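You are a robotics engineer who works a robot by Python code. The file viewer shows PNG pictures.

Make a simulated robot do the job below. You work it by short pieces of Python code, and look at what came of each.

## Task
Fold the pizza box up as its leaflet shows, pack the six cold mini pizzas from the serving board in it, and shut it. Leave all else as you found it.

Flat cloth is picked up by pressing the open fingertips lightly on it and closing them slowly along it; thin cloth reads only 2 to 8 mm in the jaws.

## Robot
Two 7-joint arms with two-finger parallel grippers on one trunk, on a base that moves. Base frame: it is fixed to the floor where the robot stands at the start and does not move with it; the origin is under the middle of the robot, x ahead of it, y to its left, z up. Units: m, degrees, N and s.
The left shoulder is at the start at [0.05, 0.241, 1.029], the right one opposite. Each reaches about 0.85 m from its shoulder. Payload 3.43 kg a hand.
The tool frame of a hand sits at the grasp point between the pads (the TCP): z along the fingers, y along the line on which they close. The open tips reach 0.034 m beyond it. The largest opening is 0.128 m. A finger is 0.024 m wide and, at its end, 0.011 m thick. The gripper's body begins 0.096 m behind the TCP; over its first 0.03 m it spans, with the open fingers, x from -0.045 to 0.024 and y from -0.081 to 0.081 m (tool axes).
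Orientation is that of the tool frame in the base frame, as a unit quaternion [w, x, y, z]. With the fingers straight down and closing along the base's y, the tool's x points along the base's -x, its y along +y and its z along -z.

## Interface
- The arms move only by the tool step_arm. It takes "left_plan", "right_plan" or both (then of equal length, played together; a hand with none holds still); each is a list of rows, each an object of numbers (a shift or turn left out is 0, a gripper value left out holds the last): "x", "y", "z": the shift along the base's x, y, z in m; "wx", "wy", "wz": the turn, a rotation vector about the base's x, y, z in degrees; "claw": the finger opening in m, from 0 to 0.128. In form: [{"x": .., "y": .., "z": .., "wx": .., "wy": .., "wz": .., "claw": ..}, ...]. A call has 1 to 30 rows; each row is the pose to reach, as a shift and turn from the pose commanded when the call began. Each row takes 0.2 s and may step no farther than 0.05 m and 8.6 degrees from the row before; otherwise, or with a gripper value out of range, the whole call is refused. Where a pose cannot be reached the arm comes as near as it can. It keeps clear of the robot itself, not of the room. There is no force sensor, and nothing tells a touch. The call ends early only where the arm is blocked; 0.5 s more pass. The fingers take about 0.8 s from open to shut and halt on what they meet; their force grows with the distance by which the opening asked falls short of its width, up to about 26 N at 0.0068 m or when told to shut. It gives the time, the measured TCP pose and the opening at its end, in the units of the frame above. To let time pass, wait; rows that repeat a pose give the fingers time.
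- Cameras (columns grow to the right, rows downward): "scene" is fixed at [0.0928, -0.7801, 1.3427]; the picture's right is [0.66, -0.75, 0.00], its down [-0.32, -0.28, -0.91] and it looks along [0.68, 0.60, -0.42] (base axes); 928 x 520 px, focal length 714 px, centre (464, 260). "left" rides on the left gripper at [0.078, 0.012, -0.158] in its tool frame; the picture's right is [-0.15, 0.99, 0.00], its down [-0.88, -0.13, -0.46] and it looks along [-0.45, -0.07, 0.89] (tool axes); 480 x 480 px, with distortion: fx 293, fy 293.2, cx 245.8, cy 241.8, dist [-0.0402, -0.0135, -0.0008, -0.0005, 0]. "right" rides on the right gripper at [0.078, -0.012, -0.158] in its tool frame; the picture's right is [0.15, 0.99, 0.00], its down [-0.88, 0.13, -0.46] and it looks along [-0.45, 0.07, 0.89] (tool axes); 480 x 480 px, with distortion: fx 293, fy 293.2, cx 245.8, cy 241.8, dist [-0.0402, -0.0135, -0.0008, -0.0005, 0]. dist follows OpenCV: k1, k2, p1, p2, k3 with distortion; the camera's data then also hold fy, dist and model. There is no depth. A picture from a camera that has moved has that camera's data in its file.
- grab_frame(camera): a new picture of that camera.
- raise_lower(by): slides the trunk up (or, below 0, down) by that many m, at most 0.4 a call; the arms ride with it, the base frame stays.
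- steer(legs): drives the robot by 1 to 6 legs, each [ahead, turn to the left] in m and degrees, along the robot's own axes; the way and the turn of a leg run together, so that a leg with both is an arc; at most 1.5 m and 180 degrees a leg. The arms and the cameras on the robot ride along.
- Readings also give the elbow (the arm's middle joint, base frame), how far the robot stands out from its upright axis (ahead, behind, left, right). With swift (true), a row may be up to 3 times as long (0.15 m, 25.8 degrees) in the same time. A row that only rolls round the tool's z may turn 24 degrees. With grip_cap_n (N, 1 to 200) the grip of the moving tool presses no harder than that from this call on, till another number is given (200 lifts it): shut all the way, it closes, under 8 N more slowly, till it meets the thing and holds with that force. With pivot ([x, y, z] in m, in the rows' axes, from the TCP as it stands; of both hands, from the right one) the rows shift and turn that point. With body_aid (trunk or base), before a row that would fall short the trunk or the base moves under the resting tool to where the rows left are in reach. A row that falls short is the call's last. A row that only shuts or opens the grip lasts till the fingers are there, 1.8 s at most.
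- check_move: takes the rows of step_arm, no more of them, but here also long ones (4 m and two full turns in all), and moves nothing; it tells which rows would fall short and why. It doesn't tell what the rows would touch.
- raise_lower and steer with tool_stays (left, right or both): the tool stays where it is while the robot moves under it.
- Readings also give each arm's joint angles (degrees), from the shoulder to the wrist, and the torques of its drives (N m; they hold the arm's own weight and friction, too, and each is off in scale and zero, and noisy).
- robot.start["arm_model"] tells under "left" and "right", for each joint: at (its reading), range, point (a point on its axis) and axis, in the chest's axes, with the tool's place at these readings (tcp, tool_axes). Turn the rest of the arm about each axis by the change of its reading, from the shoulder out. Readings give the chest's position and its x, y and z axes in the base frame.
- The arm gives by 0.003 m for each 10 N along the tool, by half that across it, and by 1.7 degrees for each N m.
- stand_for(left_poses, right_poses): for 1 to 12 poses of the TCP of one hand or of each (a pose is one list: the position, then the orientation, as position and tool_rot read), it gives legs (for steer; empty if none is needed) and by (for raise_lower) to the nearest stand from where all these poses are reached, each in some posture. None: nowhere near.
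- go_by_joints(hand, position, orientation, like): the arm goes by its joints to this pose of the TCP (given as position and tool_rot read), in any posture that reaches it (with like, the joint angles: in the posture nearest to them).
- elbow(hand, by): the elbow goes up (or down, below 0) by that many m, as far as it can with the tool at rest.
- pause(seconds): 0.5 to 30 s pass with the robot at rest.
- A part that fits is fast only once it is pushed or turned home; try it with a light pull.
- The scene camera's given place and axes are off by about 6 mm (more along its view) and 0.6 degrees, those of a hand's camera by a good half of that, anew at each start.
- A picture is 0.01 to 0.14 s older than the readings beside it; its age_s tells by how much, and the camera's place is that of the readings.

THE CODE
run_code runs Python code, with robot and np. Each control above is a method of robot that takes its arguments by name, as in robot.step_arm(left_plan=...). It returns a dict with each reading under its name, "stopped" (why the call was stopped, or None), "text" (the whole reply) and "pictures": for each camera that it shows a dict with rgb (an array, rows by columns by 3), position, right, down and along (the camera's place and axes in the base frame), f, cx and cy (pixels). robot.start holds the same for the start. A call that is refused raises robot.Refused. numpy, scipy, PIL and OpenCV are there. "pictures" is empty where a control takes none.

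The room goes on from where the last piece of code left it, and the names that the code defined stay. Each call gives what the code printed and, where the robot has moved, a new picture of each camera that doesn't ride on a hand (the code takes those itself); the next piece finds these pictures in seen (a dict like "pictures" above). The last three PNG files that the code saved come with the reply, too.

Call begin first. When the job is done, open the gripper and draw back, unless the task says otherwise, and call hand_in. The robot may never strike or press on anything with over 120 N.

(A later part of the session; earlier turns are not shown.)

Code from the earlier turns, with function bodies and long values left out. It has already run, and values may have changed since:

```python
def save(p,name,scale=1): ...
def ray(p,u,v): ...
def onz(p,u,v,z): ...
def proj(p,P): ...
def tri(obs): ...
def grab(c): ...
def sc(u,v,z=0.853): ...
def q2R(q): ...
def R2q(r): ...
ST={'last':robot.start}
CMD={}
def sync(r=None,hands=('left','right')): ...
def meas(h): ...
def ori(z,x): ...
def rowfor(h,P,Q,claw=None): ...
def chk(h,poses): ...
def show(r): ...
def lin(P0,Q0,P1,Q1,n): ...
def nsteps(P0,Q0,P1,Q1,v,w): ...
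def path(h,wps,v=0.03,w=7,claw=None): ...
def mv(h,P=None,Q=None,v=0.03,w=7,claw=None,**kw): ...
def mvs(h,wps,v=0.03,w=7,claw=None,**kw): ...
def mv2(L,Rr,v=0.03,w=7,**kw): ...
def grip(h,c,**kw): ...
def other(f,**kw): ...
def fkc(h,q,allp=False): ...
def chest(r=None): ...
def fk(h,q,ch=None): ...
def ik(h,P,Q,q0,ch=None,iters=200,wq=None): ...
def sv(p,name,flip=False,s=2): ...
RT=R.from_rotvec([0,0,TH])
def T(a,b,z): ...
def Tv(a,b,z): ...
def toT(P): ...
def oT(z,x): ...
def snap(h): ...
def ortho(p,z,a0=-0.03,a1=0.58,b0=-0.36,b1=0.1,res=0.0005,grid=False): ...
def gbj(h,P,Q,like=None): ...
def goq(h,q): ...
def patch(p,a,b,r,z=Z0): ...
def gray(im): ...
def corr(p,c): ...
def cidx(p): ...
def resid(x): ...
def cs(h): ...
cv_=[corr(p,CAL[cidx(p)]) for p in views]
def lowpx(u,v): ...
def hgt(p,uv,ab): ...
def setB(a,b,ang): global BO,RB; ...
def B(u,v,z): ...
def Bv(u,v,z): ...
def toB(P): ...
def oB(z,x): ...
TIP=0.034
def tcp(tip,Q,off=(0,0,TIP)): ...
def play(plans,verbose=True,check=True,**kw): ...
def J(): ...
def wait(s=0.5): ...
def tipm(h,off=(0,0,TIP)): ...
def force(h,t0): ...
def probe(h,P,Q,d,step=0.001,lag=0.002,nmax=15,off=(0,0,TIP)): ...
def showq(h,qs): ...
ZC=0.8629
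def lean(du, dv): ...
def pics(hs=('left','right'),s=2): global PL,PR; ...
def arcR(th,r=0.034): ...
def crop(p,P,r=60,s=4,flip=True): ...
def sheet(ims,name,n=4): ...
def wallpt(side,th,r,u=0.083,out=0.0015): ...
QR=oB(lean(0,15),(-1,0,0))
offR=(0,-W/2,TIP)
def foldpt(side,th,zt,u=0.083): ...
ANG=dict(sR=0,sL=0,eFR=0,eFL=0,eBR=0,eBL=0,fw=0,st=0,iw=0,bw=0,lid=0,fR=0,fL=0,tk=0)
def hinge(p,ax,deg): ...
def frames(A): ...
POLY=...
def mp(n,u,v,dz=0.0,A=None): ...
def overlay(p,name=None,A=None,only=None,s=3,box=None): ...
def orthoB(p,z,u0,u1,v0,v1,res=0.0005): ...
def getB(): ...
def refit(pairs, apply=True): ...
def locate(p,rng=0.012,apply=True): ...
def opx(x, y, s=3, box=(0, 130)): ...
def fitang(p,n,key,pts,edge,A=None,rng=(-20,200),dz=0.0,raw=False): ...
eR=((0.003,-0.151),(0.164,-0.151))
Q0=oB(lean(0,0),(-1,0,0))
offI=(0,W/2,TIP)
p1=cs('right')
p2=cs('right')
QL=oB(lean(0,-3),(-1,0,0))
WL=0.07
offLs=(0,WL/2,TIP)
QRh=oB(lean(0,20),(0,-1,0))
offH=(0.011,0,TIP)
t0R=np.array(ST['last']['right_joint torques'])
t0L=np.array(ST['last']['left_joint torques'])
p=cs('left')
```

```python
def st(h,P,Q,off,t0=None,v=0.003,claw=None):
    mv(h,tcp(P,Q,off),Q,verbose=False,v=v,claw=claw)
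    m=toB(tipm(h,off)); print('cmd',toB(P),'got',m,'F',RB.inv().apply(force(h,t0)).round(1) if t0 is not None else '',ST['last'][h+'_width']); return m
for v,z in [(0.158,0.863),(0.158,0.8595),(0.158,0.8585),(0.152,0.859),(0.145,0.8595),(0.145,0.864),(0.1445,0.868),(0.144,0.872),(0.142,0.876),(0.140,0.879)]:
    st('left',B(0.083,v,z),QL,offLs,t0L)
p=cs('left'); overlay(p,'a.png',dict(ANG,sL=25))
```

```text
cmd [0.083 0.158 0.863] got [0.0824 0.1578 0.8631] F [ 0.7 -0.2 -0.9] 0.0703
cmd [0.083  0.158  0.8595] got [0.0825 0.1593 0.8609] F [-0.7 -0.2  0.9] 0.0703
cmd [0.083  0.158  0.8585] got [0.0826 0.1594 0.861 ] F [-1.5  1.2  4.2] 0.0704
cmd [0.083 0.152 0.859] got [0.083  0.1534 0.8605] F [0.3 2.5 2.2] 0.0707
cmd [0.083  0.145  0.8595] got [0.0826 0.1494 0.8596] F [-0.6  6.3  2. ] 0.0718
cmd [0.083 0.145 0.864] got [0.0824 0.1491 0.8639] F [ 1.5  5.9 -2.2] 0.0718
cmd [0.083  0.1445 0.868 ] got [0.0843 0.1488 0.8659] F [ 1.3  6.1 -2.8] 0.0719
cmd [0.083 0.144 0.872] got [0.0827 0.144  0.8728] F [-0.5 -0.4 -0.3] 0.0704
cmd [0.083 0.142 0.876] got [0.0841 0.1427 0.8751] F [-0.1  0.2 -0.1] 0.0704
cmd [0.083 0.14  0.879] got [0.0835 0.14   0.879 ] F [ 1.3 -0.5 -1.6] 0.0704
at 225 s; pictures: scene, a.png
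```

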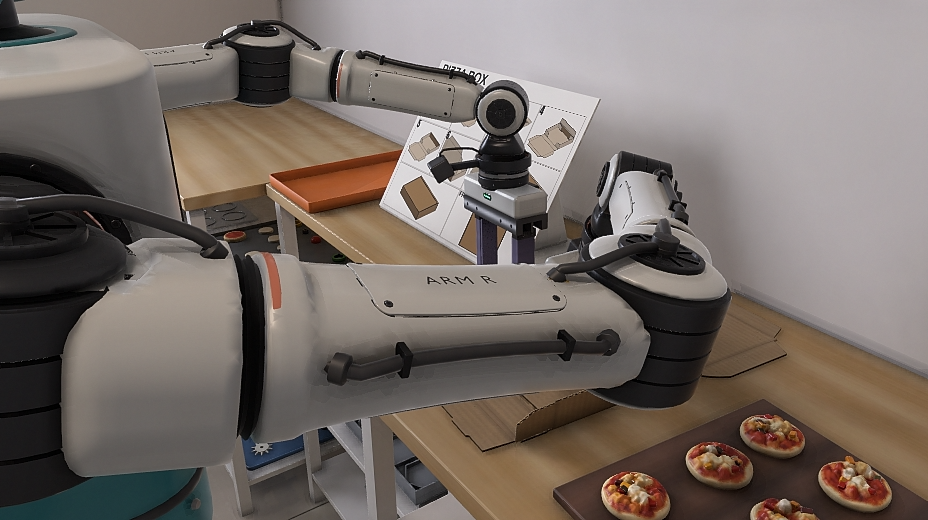

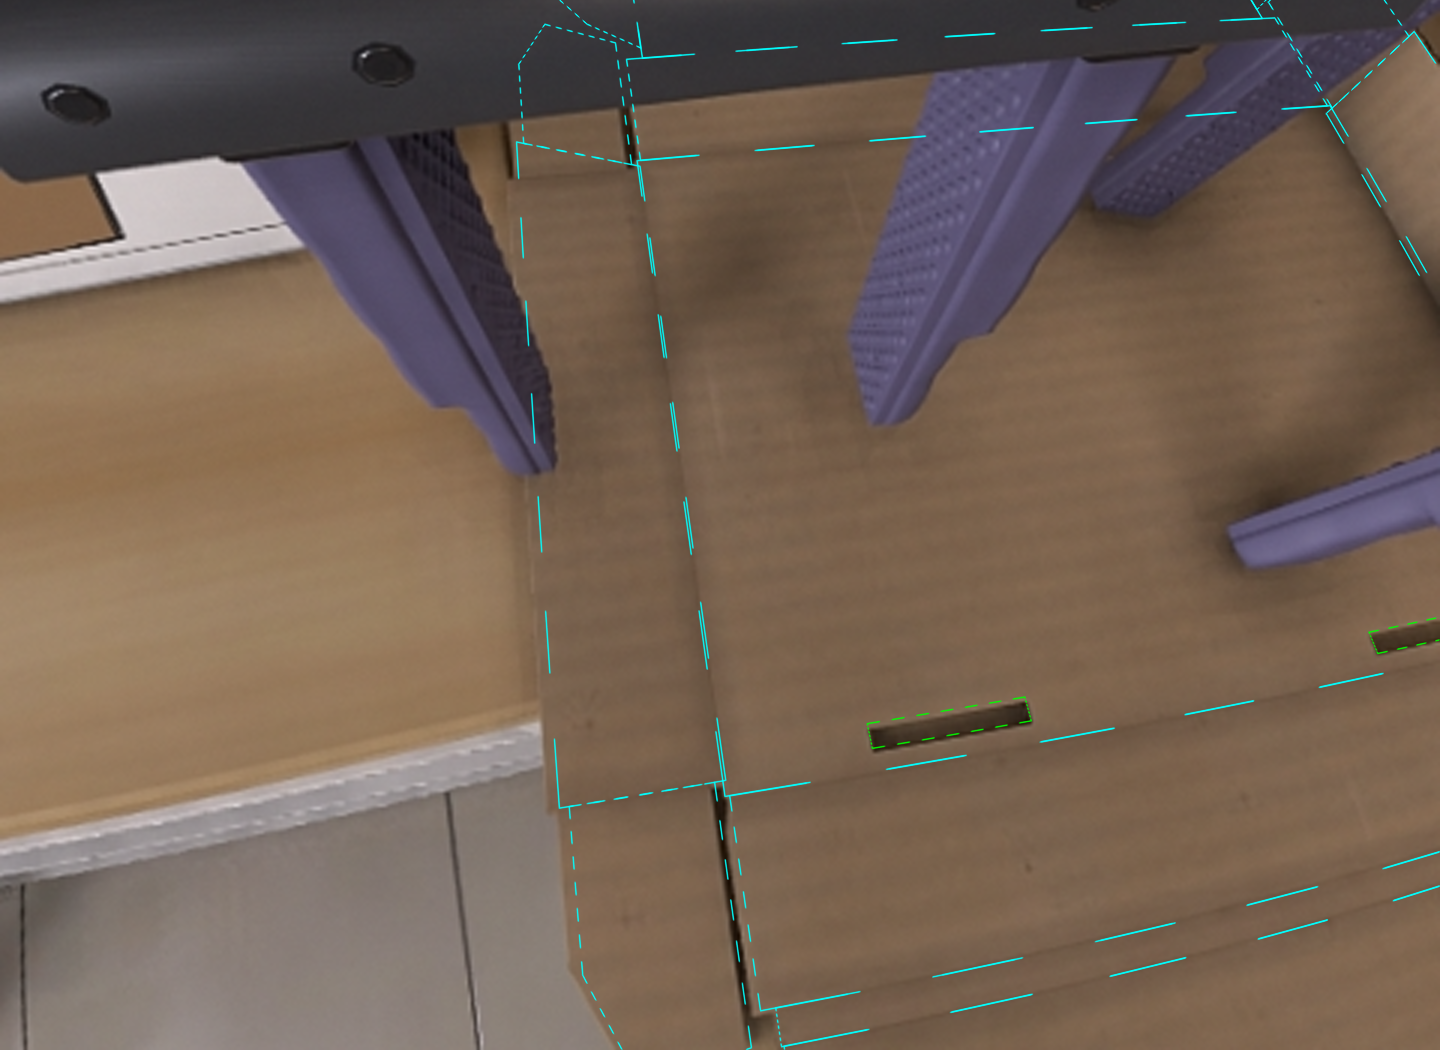

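```python
mv('left',tcp(B(0.083,0.157,0.875),QL,offLs),QL,v=0.01,verbose=False)
for v,z in [(0.157,0.8595),(0.152,0.859),(0.141,0.859),(0.141,0.864),(0.1405,0.868),(0.140,0.872),(0.139,0.876),(0.137,0.880)]:
    st('left',B(0.083,v,z),QL,offLs,t0L)
p=cs('left'); locate(p,apply=False); overlay(p,'a.png',dict(ANG,sL=25))
```

```text
cmd [0.083  0.157  0.8595] got [0.0831 0.1583 0.8607] F [ 0.6 -0.4  1.6] 0.0704
cmd [0.083 0.152 0.859] got [0.0848 0.1547 0.8603] F [0.5 2.8 1.1] 0.0709
cmd [0.083 0.141 0.859] got [0.0828 0.1488 0.8593] F [ 0.2 11.3  3.2] 0.0717
cmd [0.083 0.141 0.864] got [0.0827 0.1497 0.8632] F [ 1.9 10.3 -2.1] 0.0727
cmd [0.083  0.1405 0.868 ] got [0.0838 0.1466 0.867 ] F [ 2.   9.7 -3.4] 0.0727
cmd [0.083 0.14  0.872] got [0.0833 0.1465 0.8689] F [ 1.9 10.2 -3.5] 0.0727
cmd [0.083 0.139 0.876] got [0.0828 0.1469 0.8734] F [ 3.   9.5 -3.6] 0.0726
cmd [0.083 0.137 0.88 ] got [0.0839 0.1449 0.878 ] F [ 3.1  9.8 -3.8] 0.0727
slot -1 0.21 slot 1 0.85 shift mm [-0.5 -0.5] turn 0.00 resid 0.0
at 233 s; pictures: scene, a.png
```

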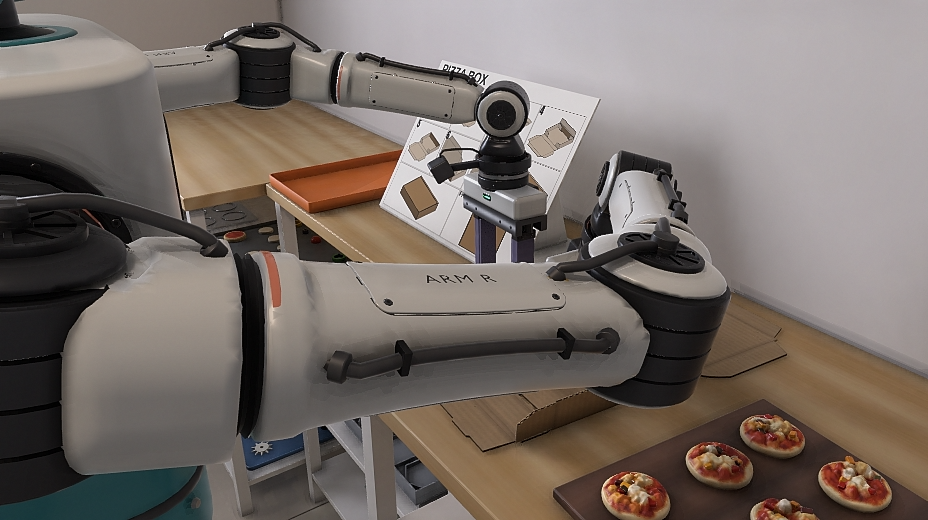

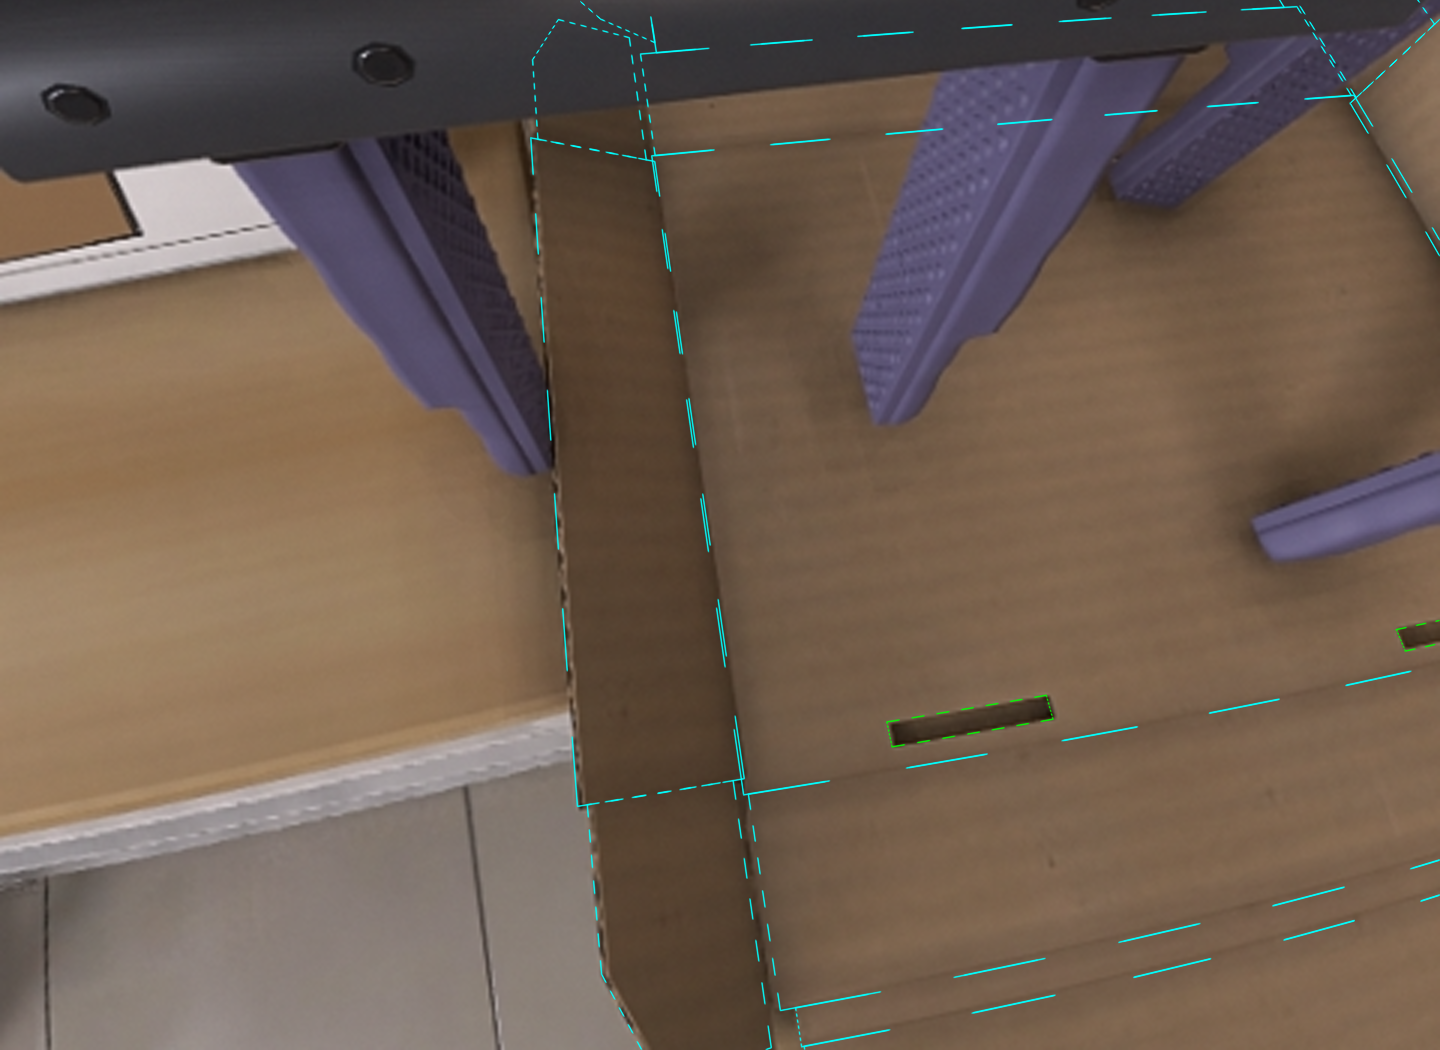

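```python
for v,z in [(0.135,0.884),(0.133,0.887),(0.15,0.882)]:
    st('left',B(0.083,v,z),QL,offLs,t0L)
QL=oB(lean(0,-15),(-1,0,0)); WL=0.05; offLs=(0,WL/2,TIP)
mvs('left',[(tcp(B(0.083,0.162,0.88),QL,offLs),QL),(tcp(B(0.083,0.157,0.8635),QL,offLs),QL)],v=0.01,claw=WL)
zt=QL.apply([0,0,1])
for ths in [(15,20,25),(30,35,40,45),(50,55,60,65,70),(75,82,89,96,103,110,117,124,131,137,141)]:
    play({'left':[(tcp(foldpt(1,th,zt),QL,offLs),QL,None) for th in ths]},verbose=False)
    f=RB.inv().apply(force('left',t0L)); m=toB(tipm('left',offLs)); print(ths[-1],toB(foldpt(1,ths[-1],zt)),m,f)
    if ths[-1]>30 and np.linalg.norm(f)<3: raise RuntimeError('lost')
p1=cs('left')
play({'left':[(tcp(wallpt(1,th,0.028),QL,offLs),QL,None) for th in np.arange(130,59,-10)]},verbose=False); wait(1)
p2=cs('left'); locate(p2)
overlay(p1,'a.png',dict(ANG,sL=135)); overlay(p2,'b.png',dict(ANG,sL=90))
```

```text
cmd [0.083 0.135 0.884] got [0.0832 0.1422 0.8827] F [ 0.6 10.2 -0.4] 0.0722
cmd [0.083 0.133 0.887] got [0.0831 0.1389 0.8871] F [ 1.5  8.2 -0.3] 0.072
cmd [0.083 0.15  0.882] got [0.0838 0.1485 0.8833] F [ 0.  -0.3 -0.1] 0.0703
t=237.8 | l [ 0.7804 -0.2293  0.9037] w=0.0505 err=[ 0.  -0.4  0.9] 0.3deg | r [ 0.7229 -0.3977  0.8983] w=0.0901 err=[ 0.2 -1.  10.7] 0.3deg
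25 [0.083  0.1443 0.8671] [0.0834 0.1439 0.8667] [ 1.5285  0.4099 -2.4068]
45 [0.083  0.1377 0.8774] [0.0833 0.1386 0.877 ] [ 1.1054  3.1546 -4.4686]
70 [0.083  0.1253 0.886 ] [0.083  0.1277 0.8869] [-0.0944  5.4432 -1.5481]
141 [0.083  0.0932 0.8802] [0.0841 0.0944 0.8846] [-1.7536  4.4441  5.4305]
slot -1 0.87 slot 1 0.63 shift mm [ 0.5 -3. ] turn 0.00 resid 0.0
B [ 0.1315 -0.1304 -4.9   ]
at 247 s; pictures: scene, a.png, b.png
```

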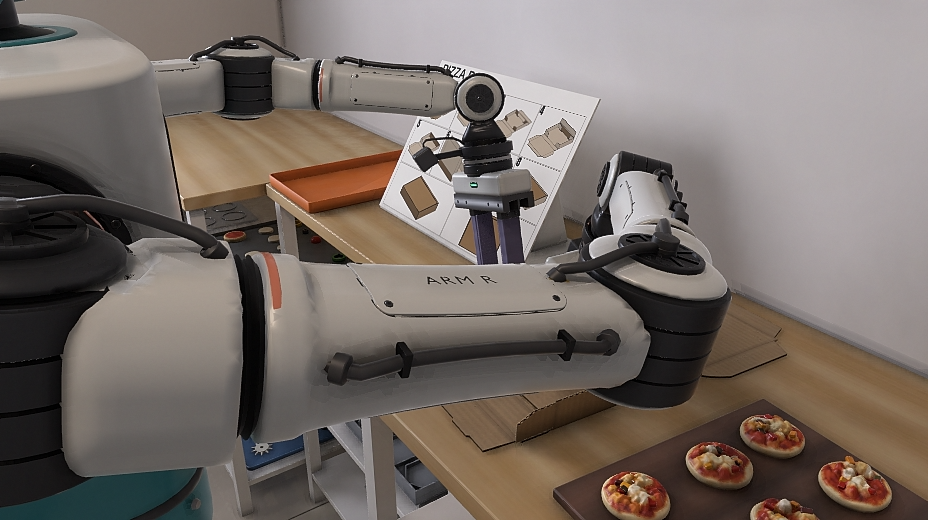

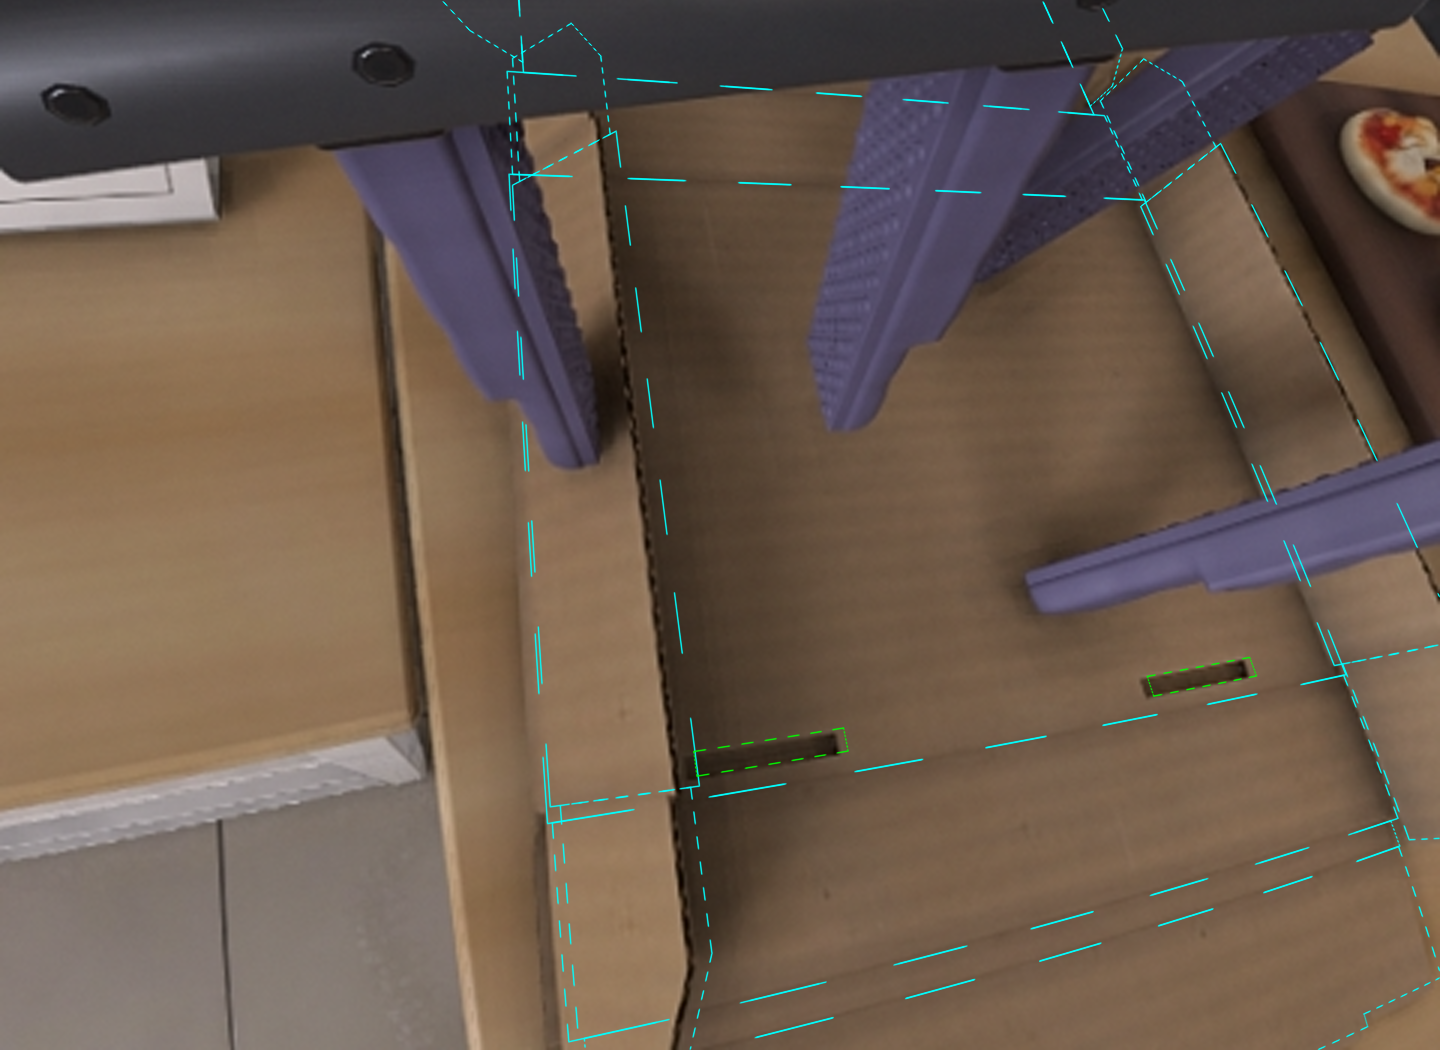

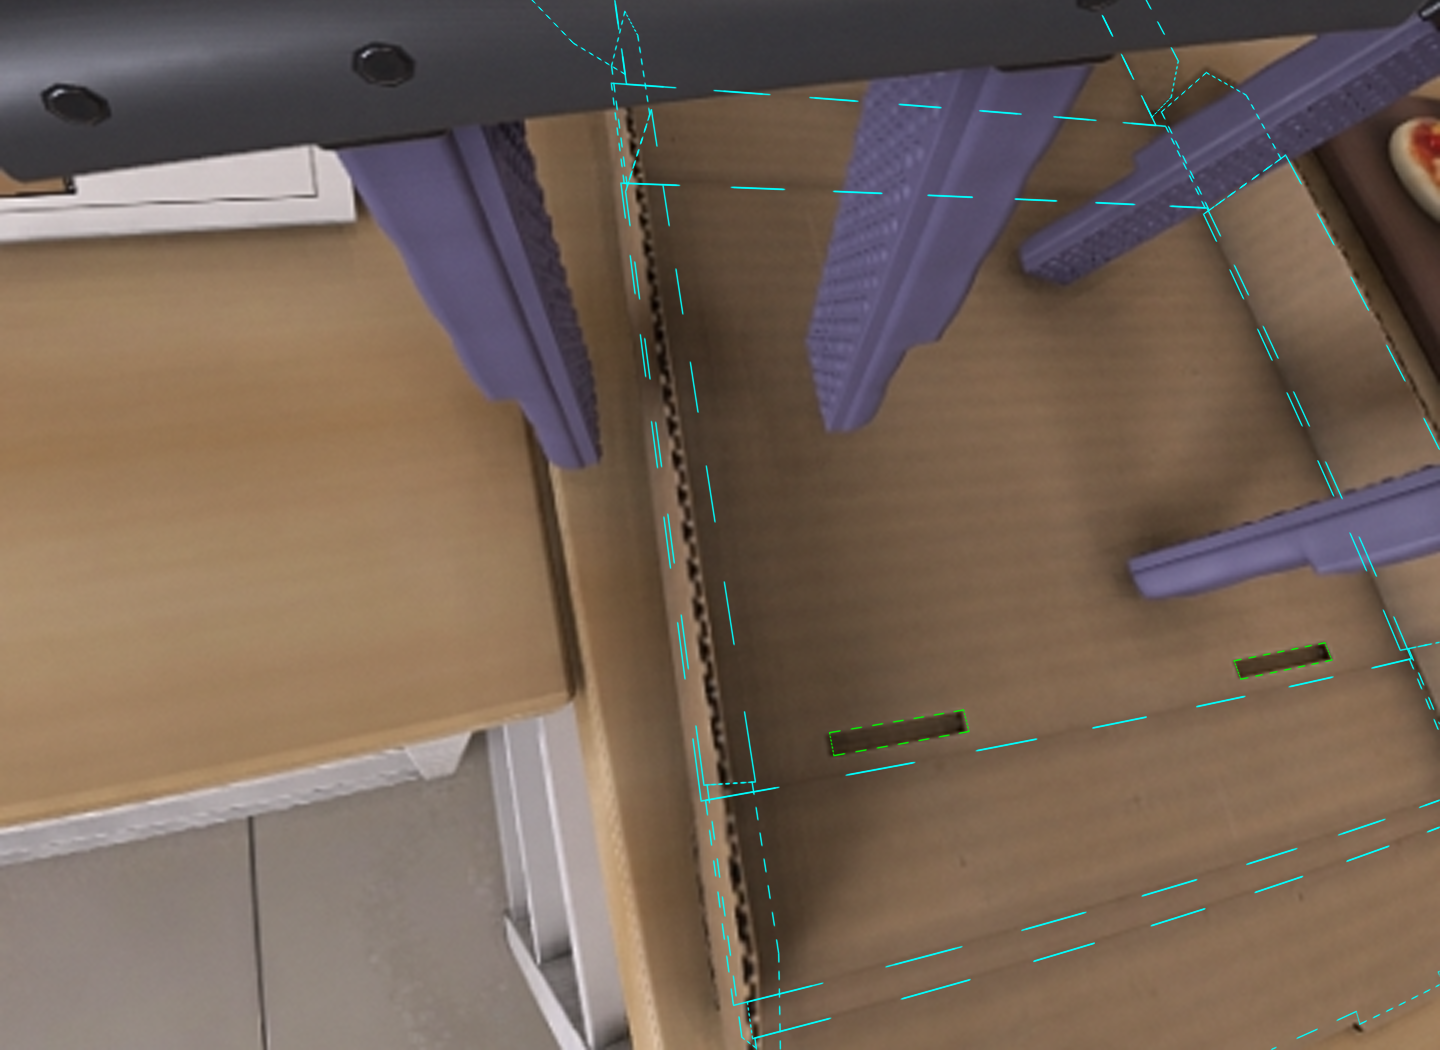

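```python
eL=((0.003,0.151),(0.164,0.151))
fitang(p2,'sL','sL',[(660,320),(720,740)],eL)
setB(0.1318,-0.1292,-4.9)
play({'left':[(tcp(wallpt(1,th,0.028),QL,offLs),QL,None) for th in np.linspace(70,142,13)]},verbose=False)
print(toB(tipm('left',offLs)),force('left',t0L))
play({'left':[(tcp(wallpt(1,th,0.028),QL,offLs),QL,None) for th in np.arange(130,59,-10)]},verbose=False); wait(1)
p2=cs('left'); locate(p2)
overlay(p2,'b.png',dict(ANG,sL=90))
```

```text
sL [(84.0, 0.2)]
[0.0833 0.0945 0.8835] [0.6477 4.6255 5.6386]
slot -1 0.87 slot 1 0.64 shift mm [1.5 2. ] turn 0.00 resid 0.0
B [ 0.1335 -0.1273 -4.9   ]
at 253 s; pictures: scene, b.png
```

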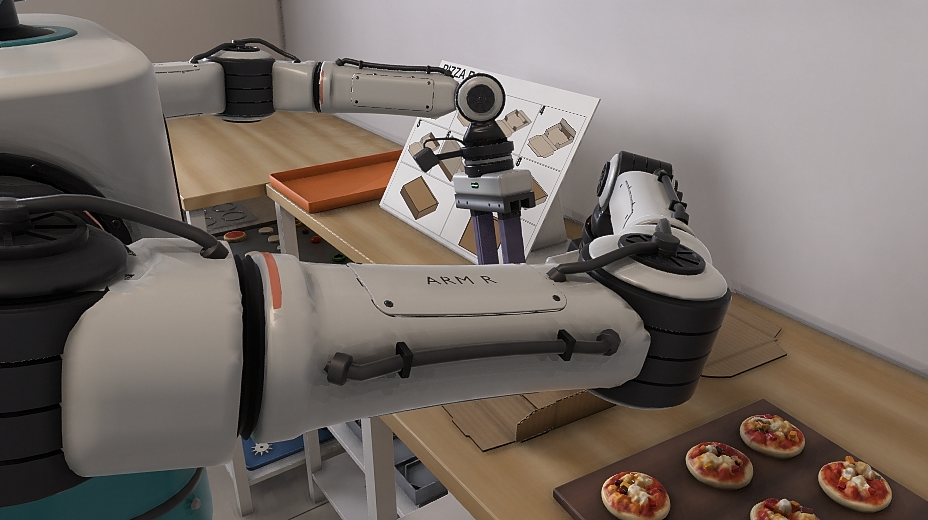

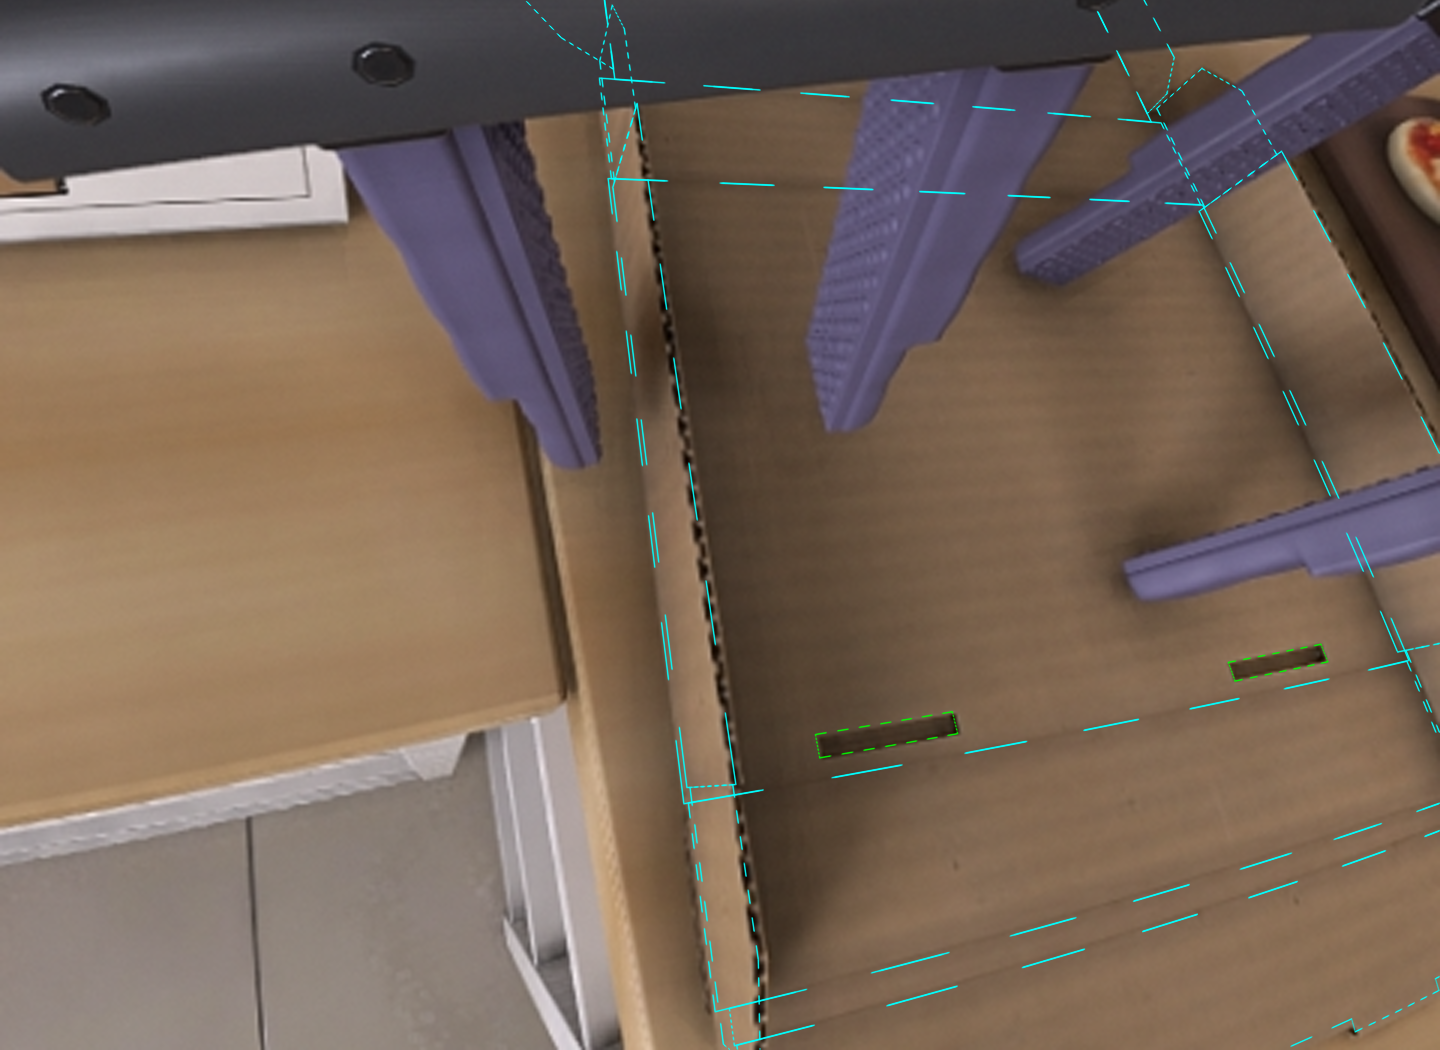

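```python
ANG['sL']=92
setB(0.1326,-0.1283,-4.9)
mv('left',CMD['left'][0]+[0,0,0.07],None,v=0.02,verbose=False)
mv('left',T(0.10,0.0,1.0),oT(lean(0,-12),(-1,0.3,0)),claw=0.128)
P0,Q0=CMD['right']; P0=P0+[0,0,0.0065]
mv('right',P0,Q0,v=0.003)
loc=toB(P0); Ql=RB.inv()*Q0; b0=np.array(getB()); b1=np.array([0.045,-0.14,0.0])
rows=[]
for t in np.linspace(0,1,19)[1:]:
    setB(*(b0+(b1-b0)*t)); rows.append((B(*loc),RB*Ql,None))
play({'right':rows}); wait()
p=cs('left'); locate(p,rng=0.015); overlay(p,'a.png')
o,d=ray(cv_[-1],601,98); o=toT(o); d=RT.inv().apply(d); print('leaf top',o+d*(0.043-o[1])/d[1])
```

```text
t=255.7 | l [ 0.6557 -0.2049  0.9996] w=0.1274 err=[-1.  -1.5 -0.4] 0.4deg | r [ 0.7231 -0.3977  0.8983] w=0.0901 err=[ 0.4 -1.  10.7] 0.3deg
t=256.4 | l [ 0.6559 -0.2028  1.    ] w=0.1274 err=[-0.8  0.6  0. ] 0.1deg | r [ 0.7231 -0.3976  0.8985] w=0.0901 err=[ 0.4 -0.9  4.4] 0.1deg
t=260.3 | l [ 0.6561 -0.2028  0.9996] w=0.1274 err=[-0.6  0.6 -0.4] 0.1deg | r [ 0.6429 -0.3804  0.8993] w=0.0898 err=[ 2.9 -0.5  5.2] 0.7deg
slot -1 0.03 slot 1 0.26 leaf top [0.4463 0.043  1.1253]
at 261 s; pictures: scene, a.png
```

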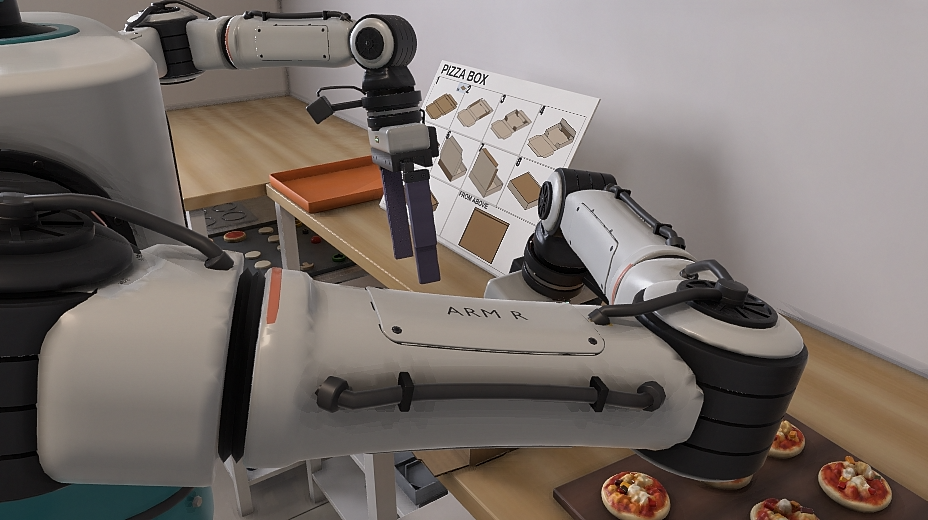

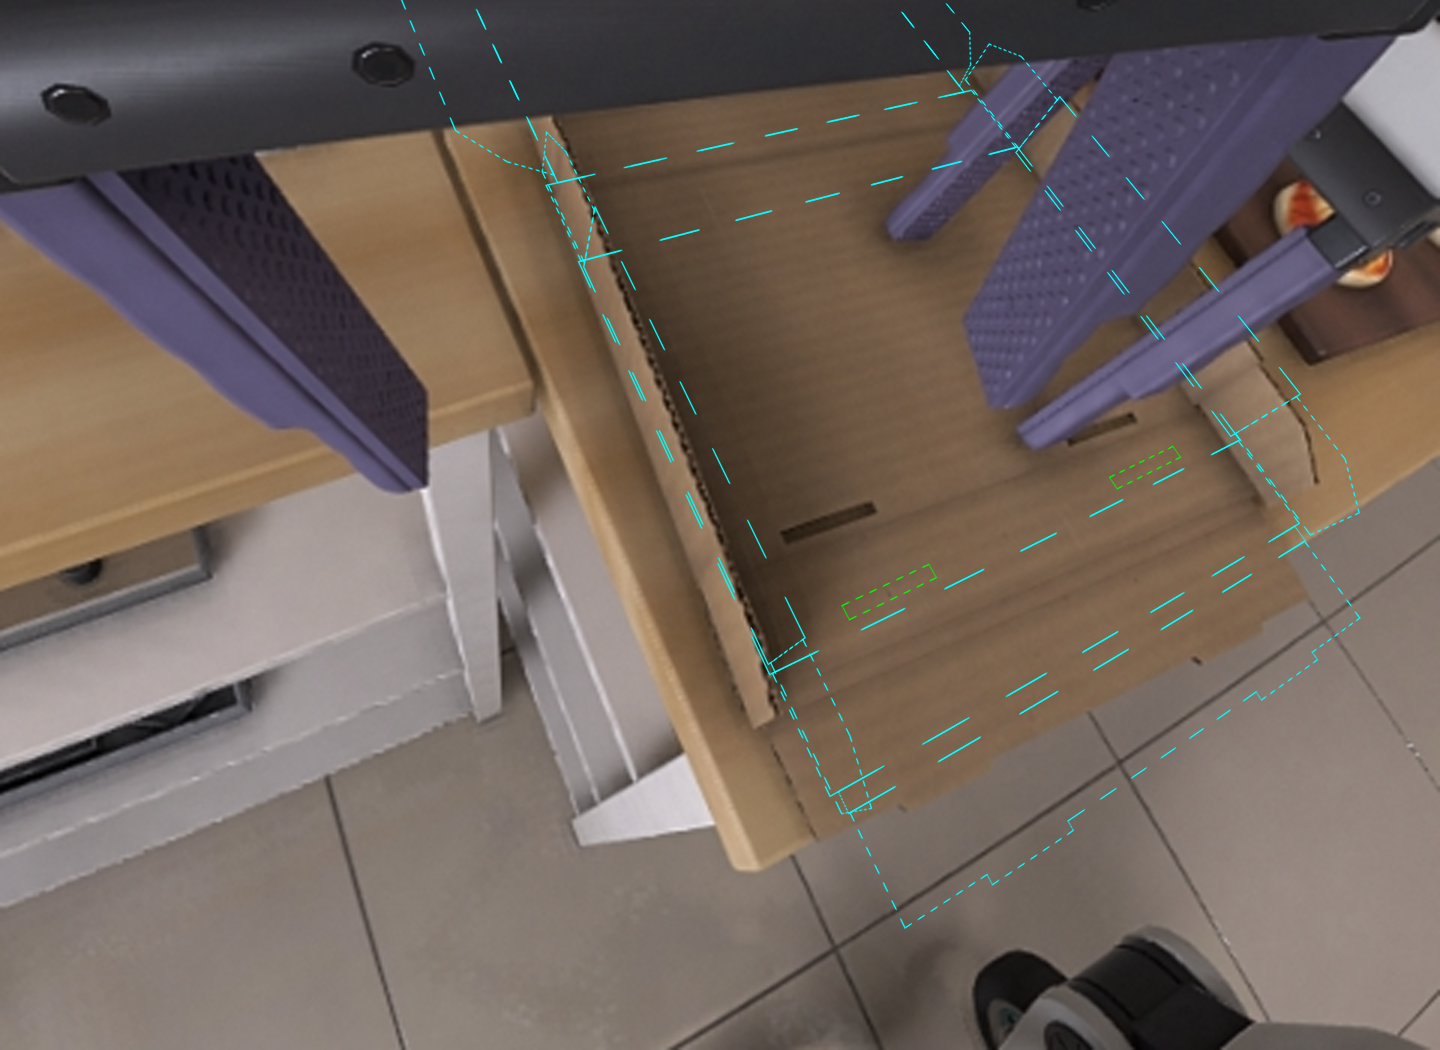

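```python
def opt(p,x,y,z): return toB(onz(p,*opx(x,y),z))
refit([((0.007,0.0628),opt(p,828,523,ZC)[:2]),((0.007,-0.0628),opt(p,1101,429,ZC)[:2])])
locate(p)
mv('right',CMD['right'][0]+[0,0,0.012],None,v=0.006,verbose=False)
QRh=oB(lean(0,20),(0,-1,0))
mv('right',tcp(B(0.083,-0.035,0.872),QRh,offH),QRh,v=0.01)
t0R=np.array(ST['last']['right_joint torques'])
mv('right',tcp(B(0.083,-0.035,ZC-0.008),QRh,offH),QRh,v=0.006); print(force('right',t0R),toB(tipm('right',offH)))
mv('left',B(0.02,0.10,0.96),oB(lean(0,-5),(-1,0,0)));wait()
p=cs('left'); locate(p); overlay(p,'a.png');J()
```

```text
shift mm [24.6364  8.7038] turn -3.98 resid 0.47737277150738944
B [ 0.0696 -0.1313 -3.9809]
slot -1 0.72 slot 1 0.65 shift mm [ 0.5 -0.5] turn 0.00 resid 0.0
B [ 0.0701 -0.1318 -3.9809]
t=262.7 | l [ 0.6564 -0.2029  0.9995] w=0.1274 err=[-0.3  0.5 -0.5] 0.1deg | r [ 0.6619 -0.3842  0.9066] w=0.0902 err=[ 0.5  0.1 -1.1] 0.5deg
t=263.6 | l [ 0.6553 -0.2047  0.9998] w=0.1274 err=[-1.4 -1.3 -0.2] 0.2deg | r [ 0.6605 -0.3852  0.8986] w=0.0895 err=[-0.9 -0.9  8. ] 0.2deg
[-3.3441 -3.048  14.5132] [ 0.0825 -0.036   0.8629]
t=265.0 | l [ 0.6446 -0.2357  0.9588] w=0.1274 err=[-0.7 -0.7 -1.2] 0.3deg | r [ 0.6606 -0.3851  0.8986] w=0.0895 err=[-0.8 -0.8  8. ] 0.2deg
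slot -1 0.88 slot 1 0.68 shift mm [-1.5  1. ] turn 0.00 resid 0.0
B [ 0.0687 -0.1307 -3.9809]
L [91.2, 40.1, -93.1, 103.7, 92.6, -83.0, 60.3] R [76.5, 19.7, -85.5, 80.7, 87.0, -69.8, -28.2]
at 266 s; pictures: scene, a.png
```

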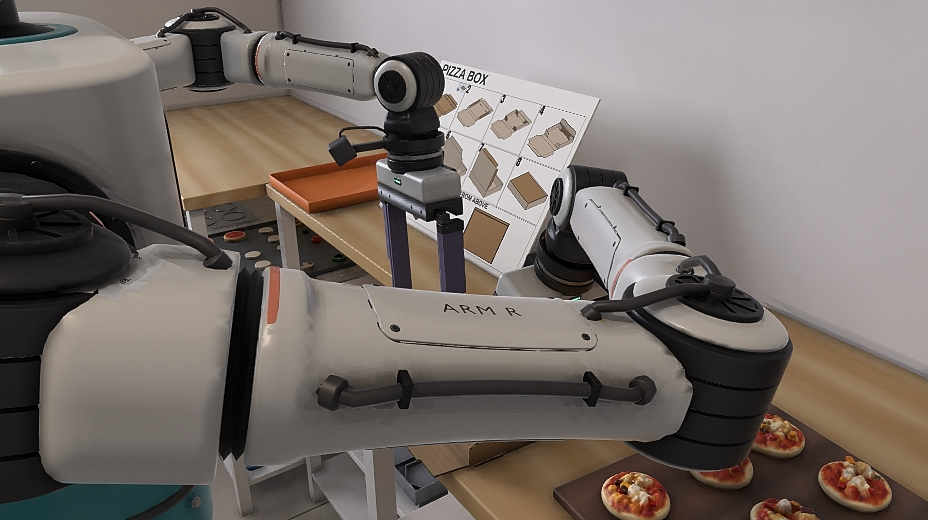

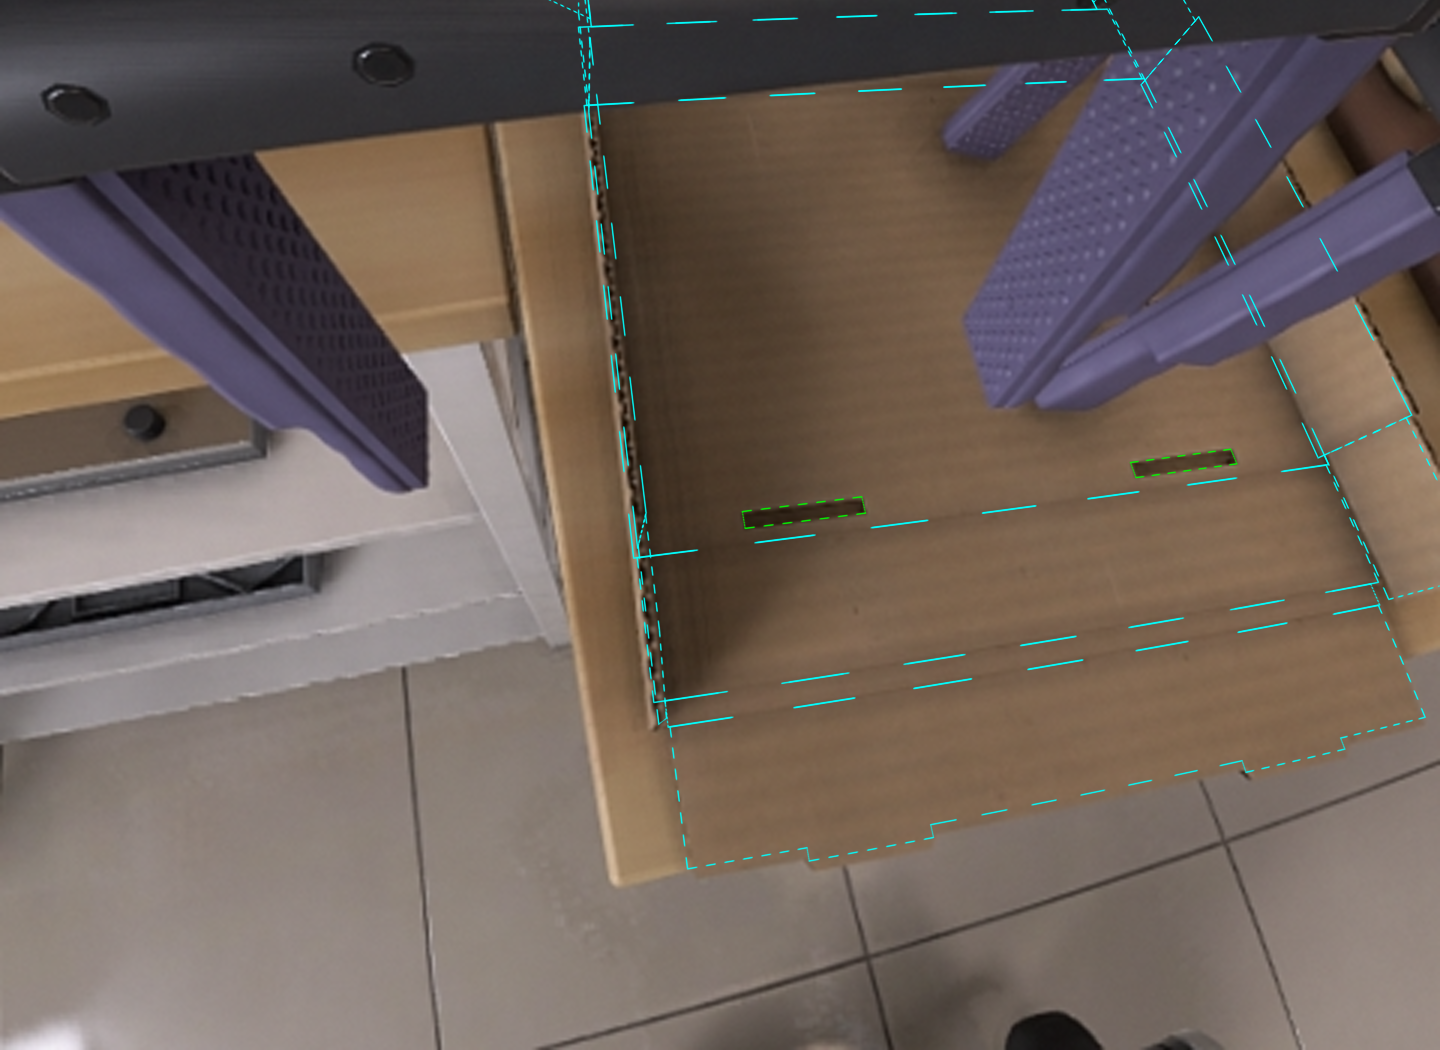

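```python
im=orthoB(p,ZC,-0.09,0.02,-0.06,0.12,0.00015).astype(float); g=im.mean(-1)
prof=g[:,180:760].mean(1); U=0.02-np.arange(len(prof))*0.00015
from scipy.signal import find_peaks
from scipy.ndimage import gaussian_filter1d as gf
dd=gf(prof,3)-gf(prof,20); pk,pr=find_peaks(-dd,prominence=1.0); print([(round(U[k],4),round(x,1)) for k,x in zip(pk,pr['prominences'])])
POLY['iw']=[(u if u>-0.05 else u-0.002,v) for u,v in POLY['iw']]
def earpose(s,e,th,yaw0,r=0.034,z=0.872,ln=(0,0)):
    t=np.radians(th); thm=np.radians(30+np.clip(th,0,145)*75/140)
    uh=0.003 if e<0 else 0.164
    c=np.array([uh,s*0.114])+r*np.array([e*np.cos(t),-s*np.sin(t)])+0.0015*np.array([e*np.sin(t),s*np.cos(t)])
    n=np.array([e*np.sin(thm),s*np.cos(thm)]); c=c+0.0155*n
    ya=np.arctan2(n[1],n[0])+np.radians(yaw0)
    Q=oB(lean(*ln),(np.cos(ya),np.sin(ya),0))
    return tcp(B(c[0],c[1],z),Q),Q
def foldear(h,s,e,yaw0,top,start=-12,back=75,**k):
    P,Q=earpose(s,e,start,yaw0,**k)
    mv(h,[P[0],P[1],max(CMD[h][0][2],P[2]+0.05)],Q,claw=0.0,verbose=False)
    mv(h,P,Q,v=0.015,verbose=False); t0=np.array(ST['last'][h+'_joint torques'])
    play({h:[(*earpose(s,e,th,yaw0,**k),None) for th in np.linspace(start,top,int((top-start)/7)+2)[1:]]}); print('F',RB.inv().apply(force(h,t0)))
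    p1=cs(h)
    play({h:[(*earpose(s,e,th,yaw0,**k),None) for th in np.linspace(top,back,7)[1:]]},verbose=False); wait()
    return p1,cs(h)
p1,p2=foldear('left',1,-1,-45,135)
locate(p2,apply=False)
overlay(p1,'a.png',dict(ANG,eFL=135)); overlay(p2,'b.png',dict(ANG,eFL=90))
```

```text
[(np.float64(0.0144), np.float64(1.5)), (np.float64(0.0079), np.float64(13.7)), (np.float64(-0.0002), np.float64(6.7)), (np.float64(-0.0118), np.float64(2.4)), (np.float64(-0.0191), np.float64(3.4)), (np.float64(-0.027), np.float64(2.5)), (np.float64(-0.0382), np.float64(8.2)), (np.float64(-0.0451), np.float64(7.3)), (np.float64(-0.0568), np.float64(2.4)), (np.float64(-0.0643), np.float64(2.9)), (np.float64(-0.0719), np.float64(2.3)), (np.float64(-0.0794), np.float64(6.0))]
t=275.0 | l [ 0.6313 -0.2454  0.9064] w=0.0002 err=[ 0.4 -1.1  0.4] 0.4deg | r [ 0.6608 -0.385   0.8986] w=0.0895 err=[-0.6 -0.7  8. ] 0.2deg
F [-2.8006 -0.8135 -1.983 ]
slot -1 0.12 slot 1 0.33
at 277 s; pictures: scene, a.png, b.png
```

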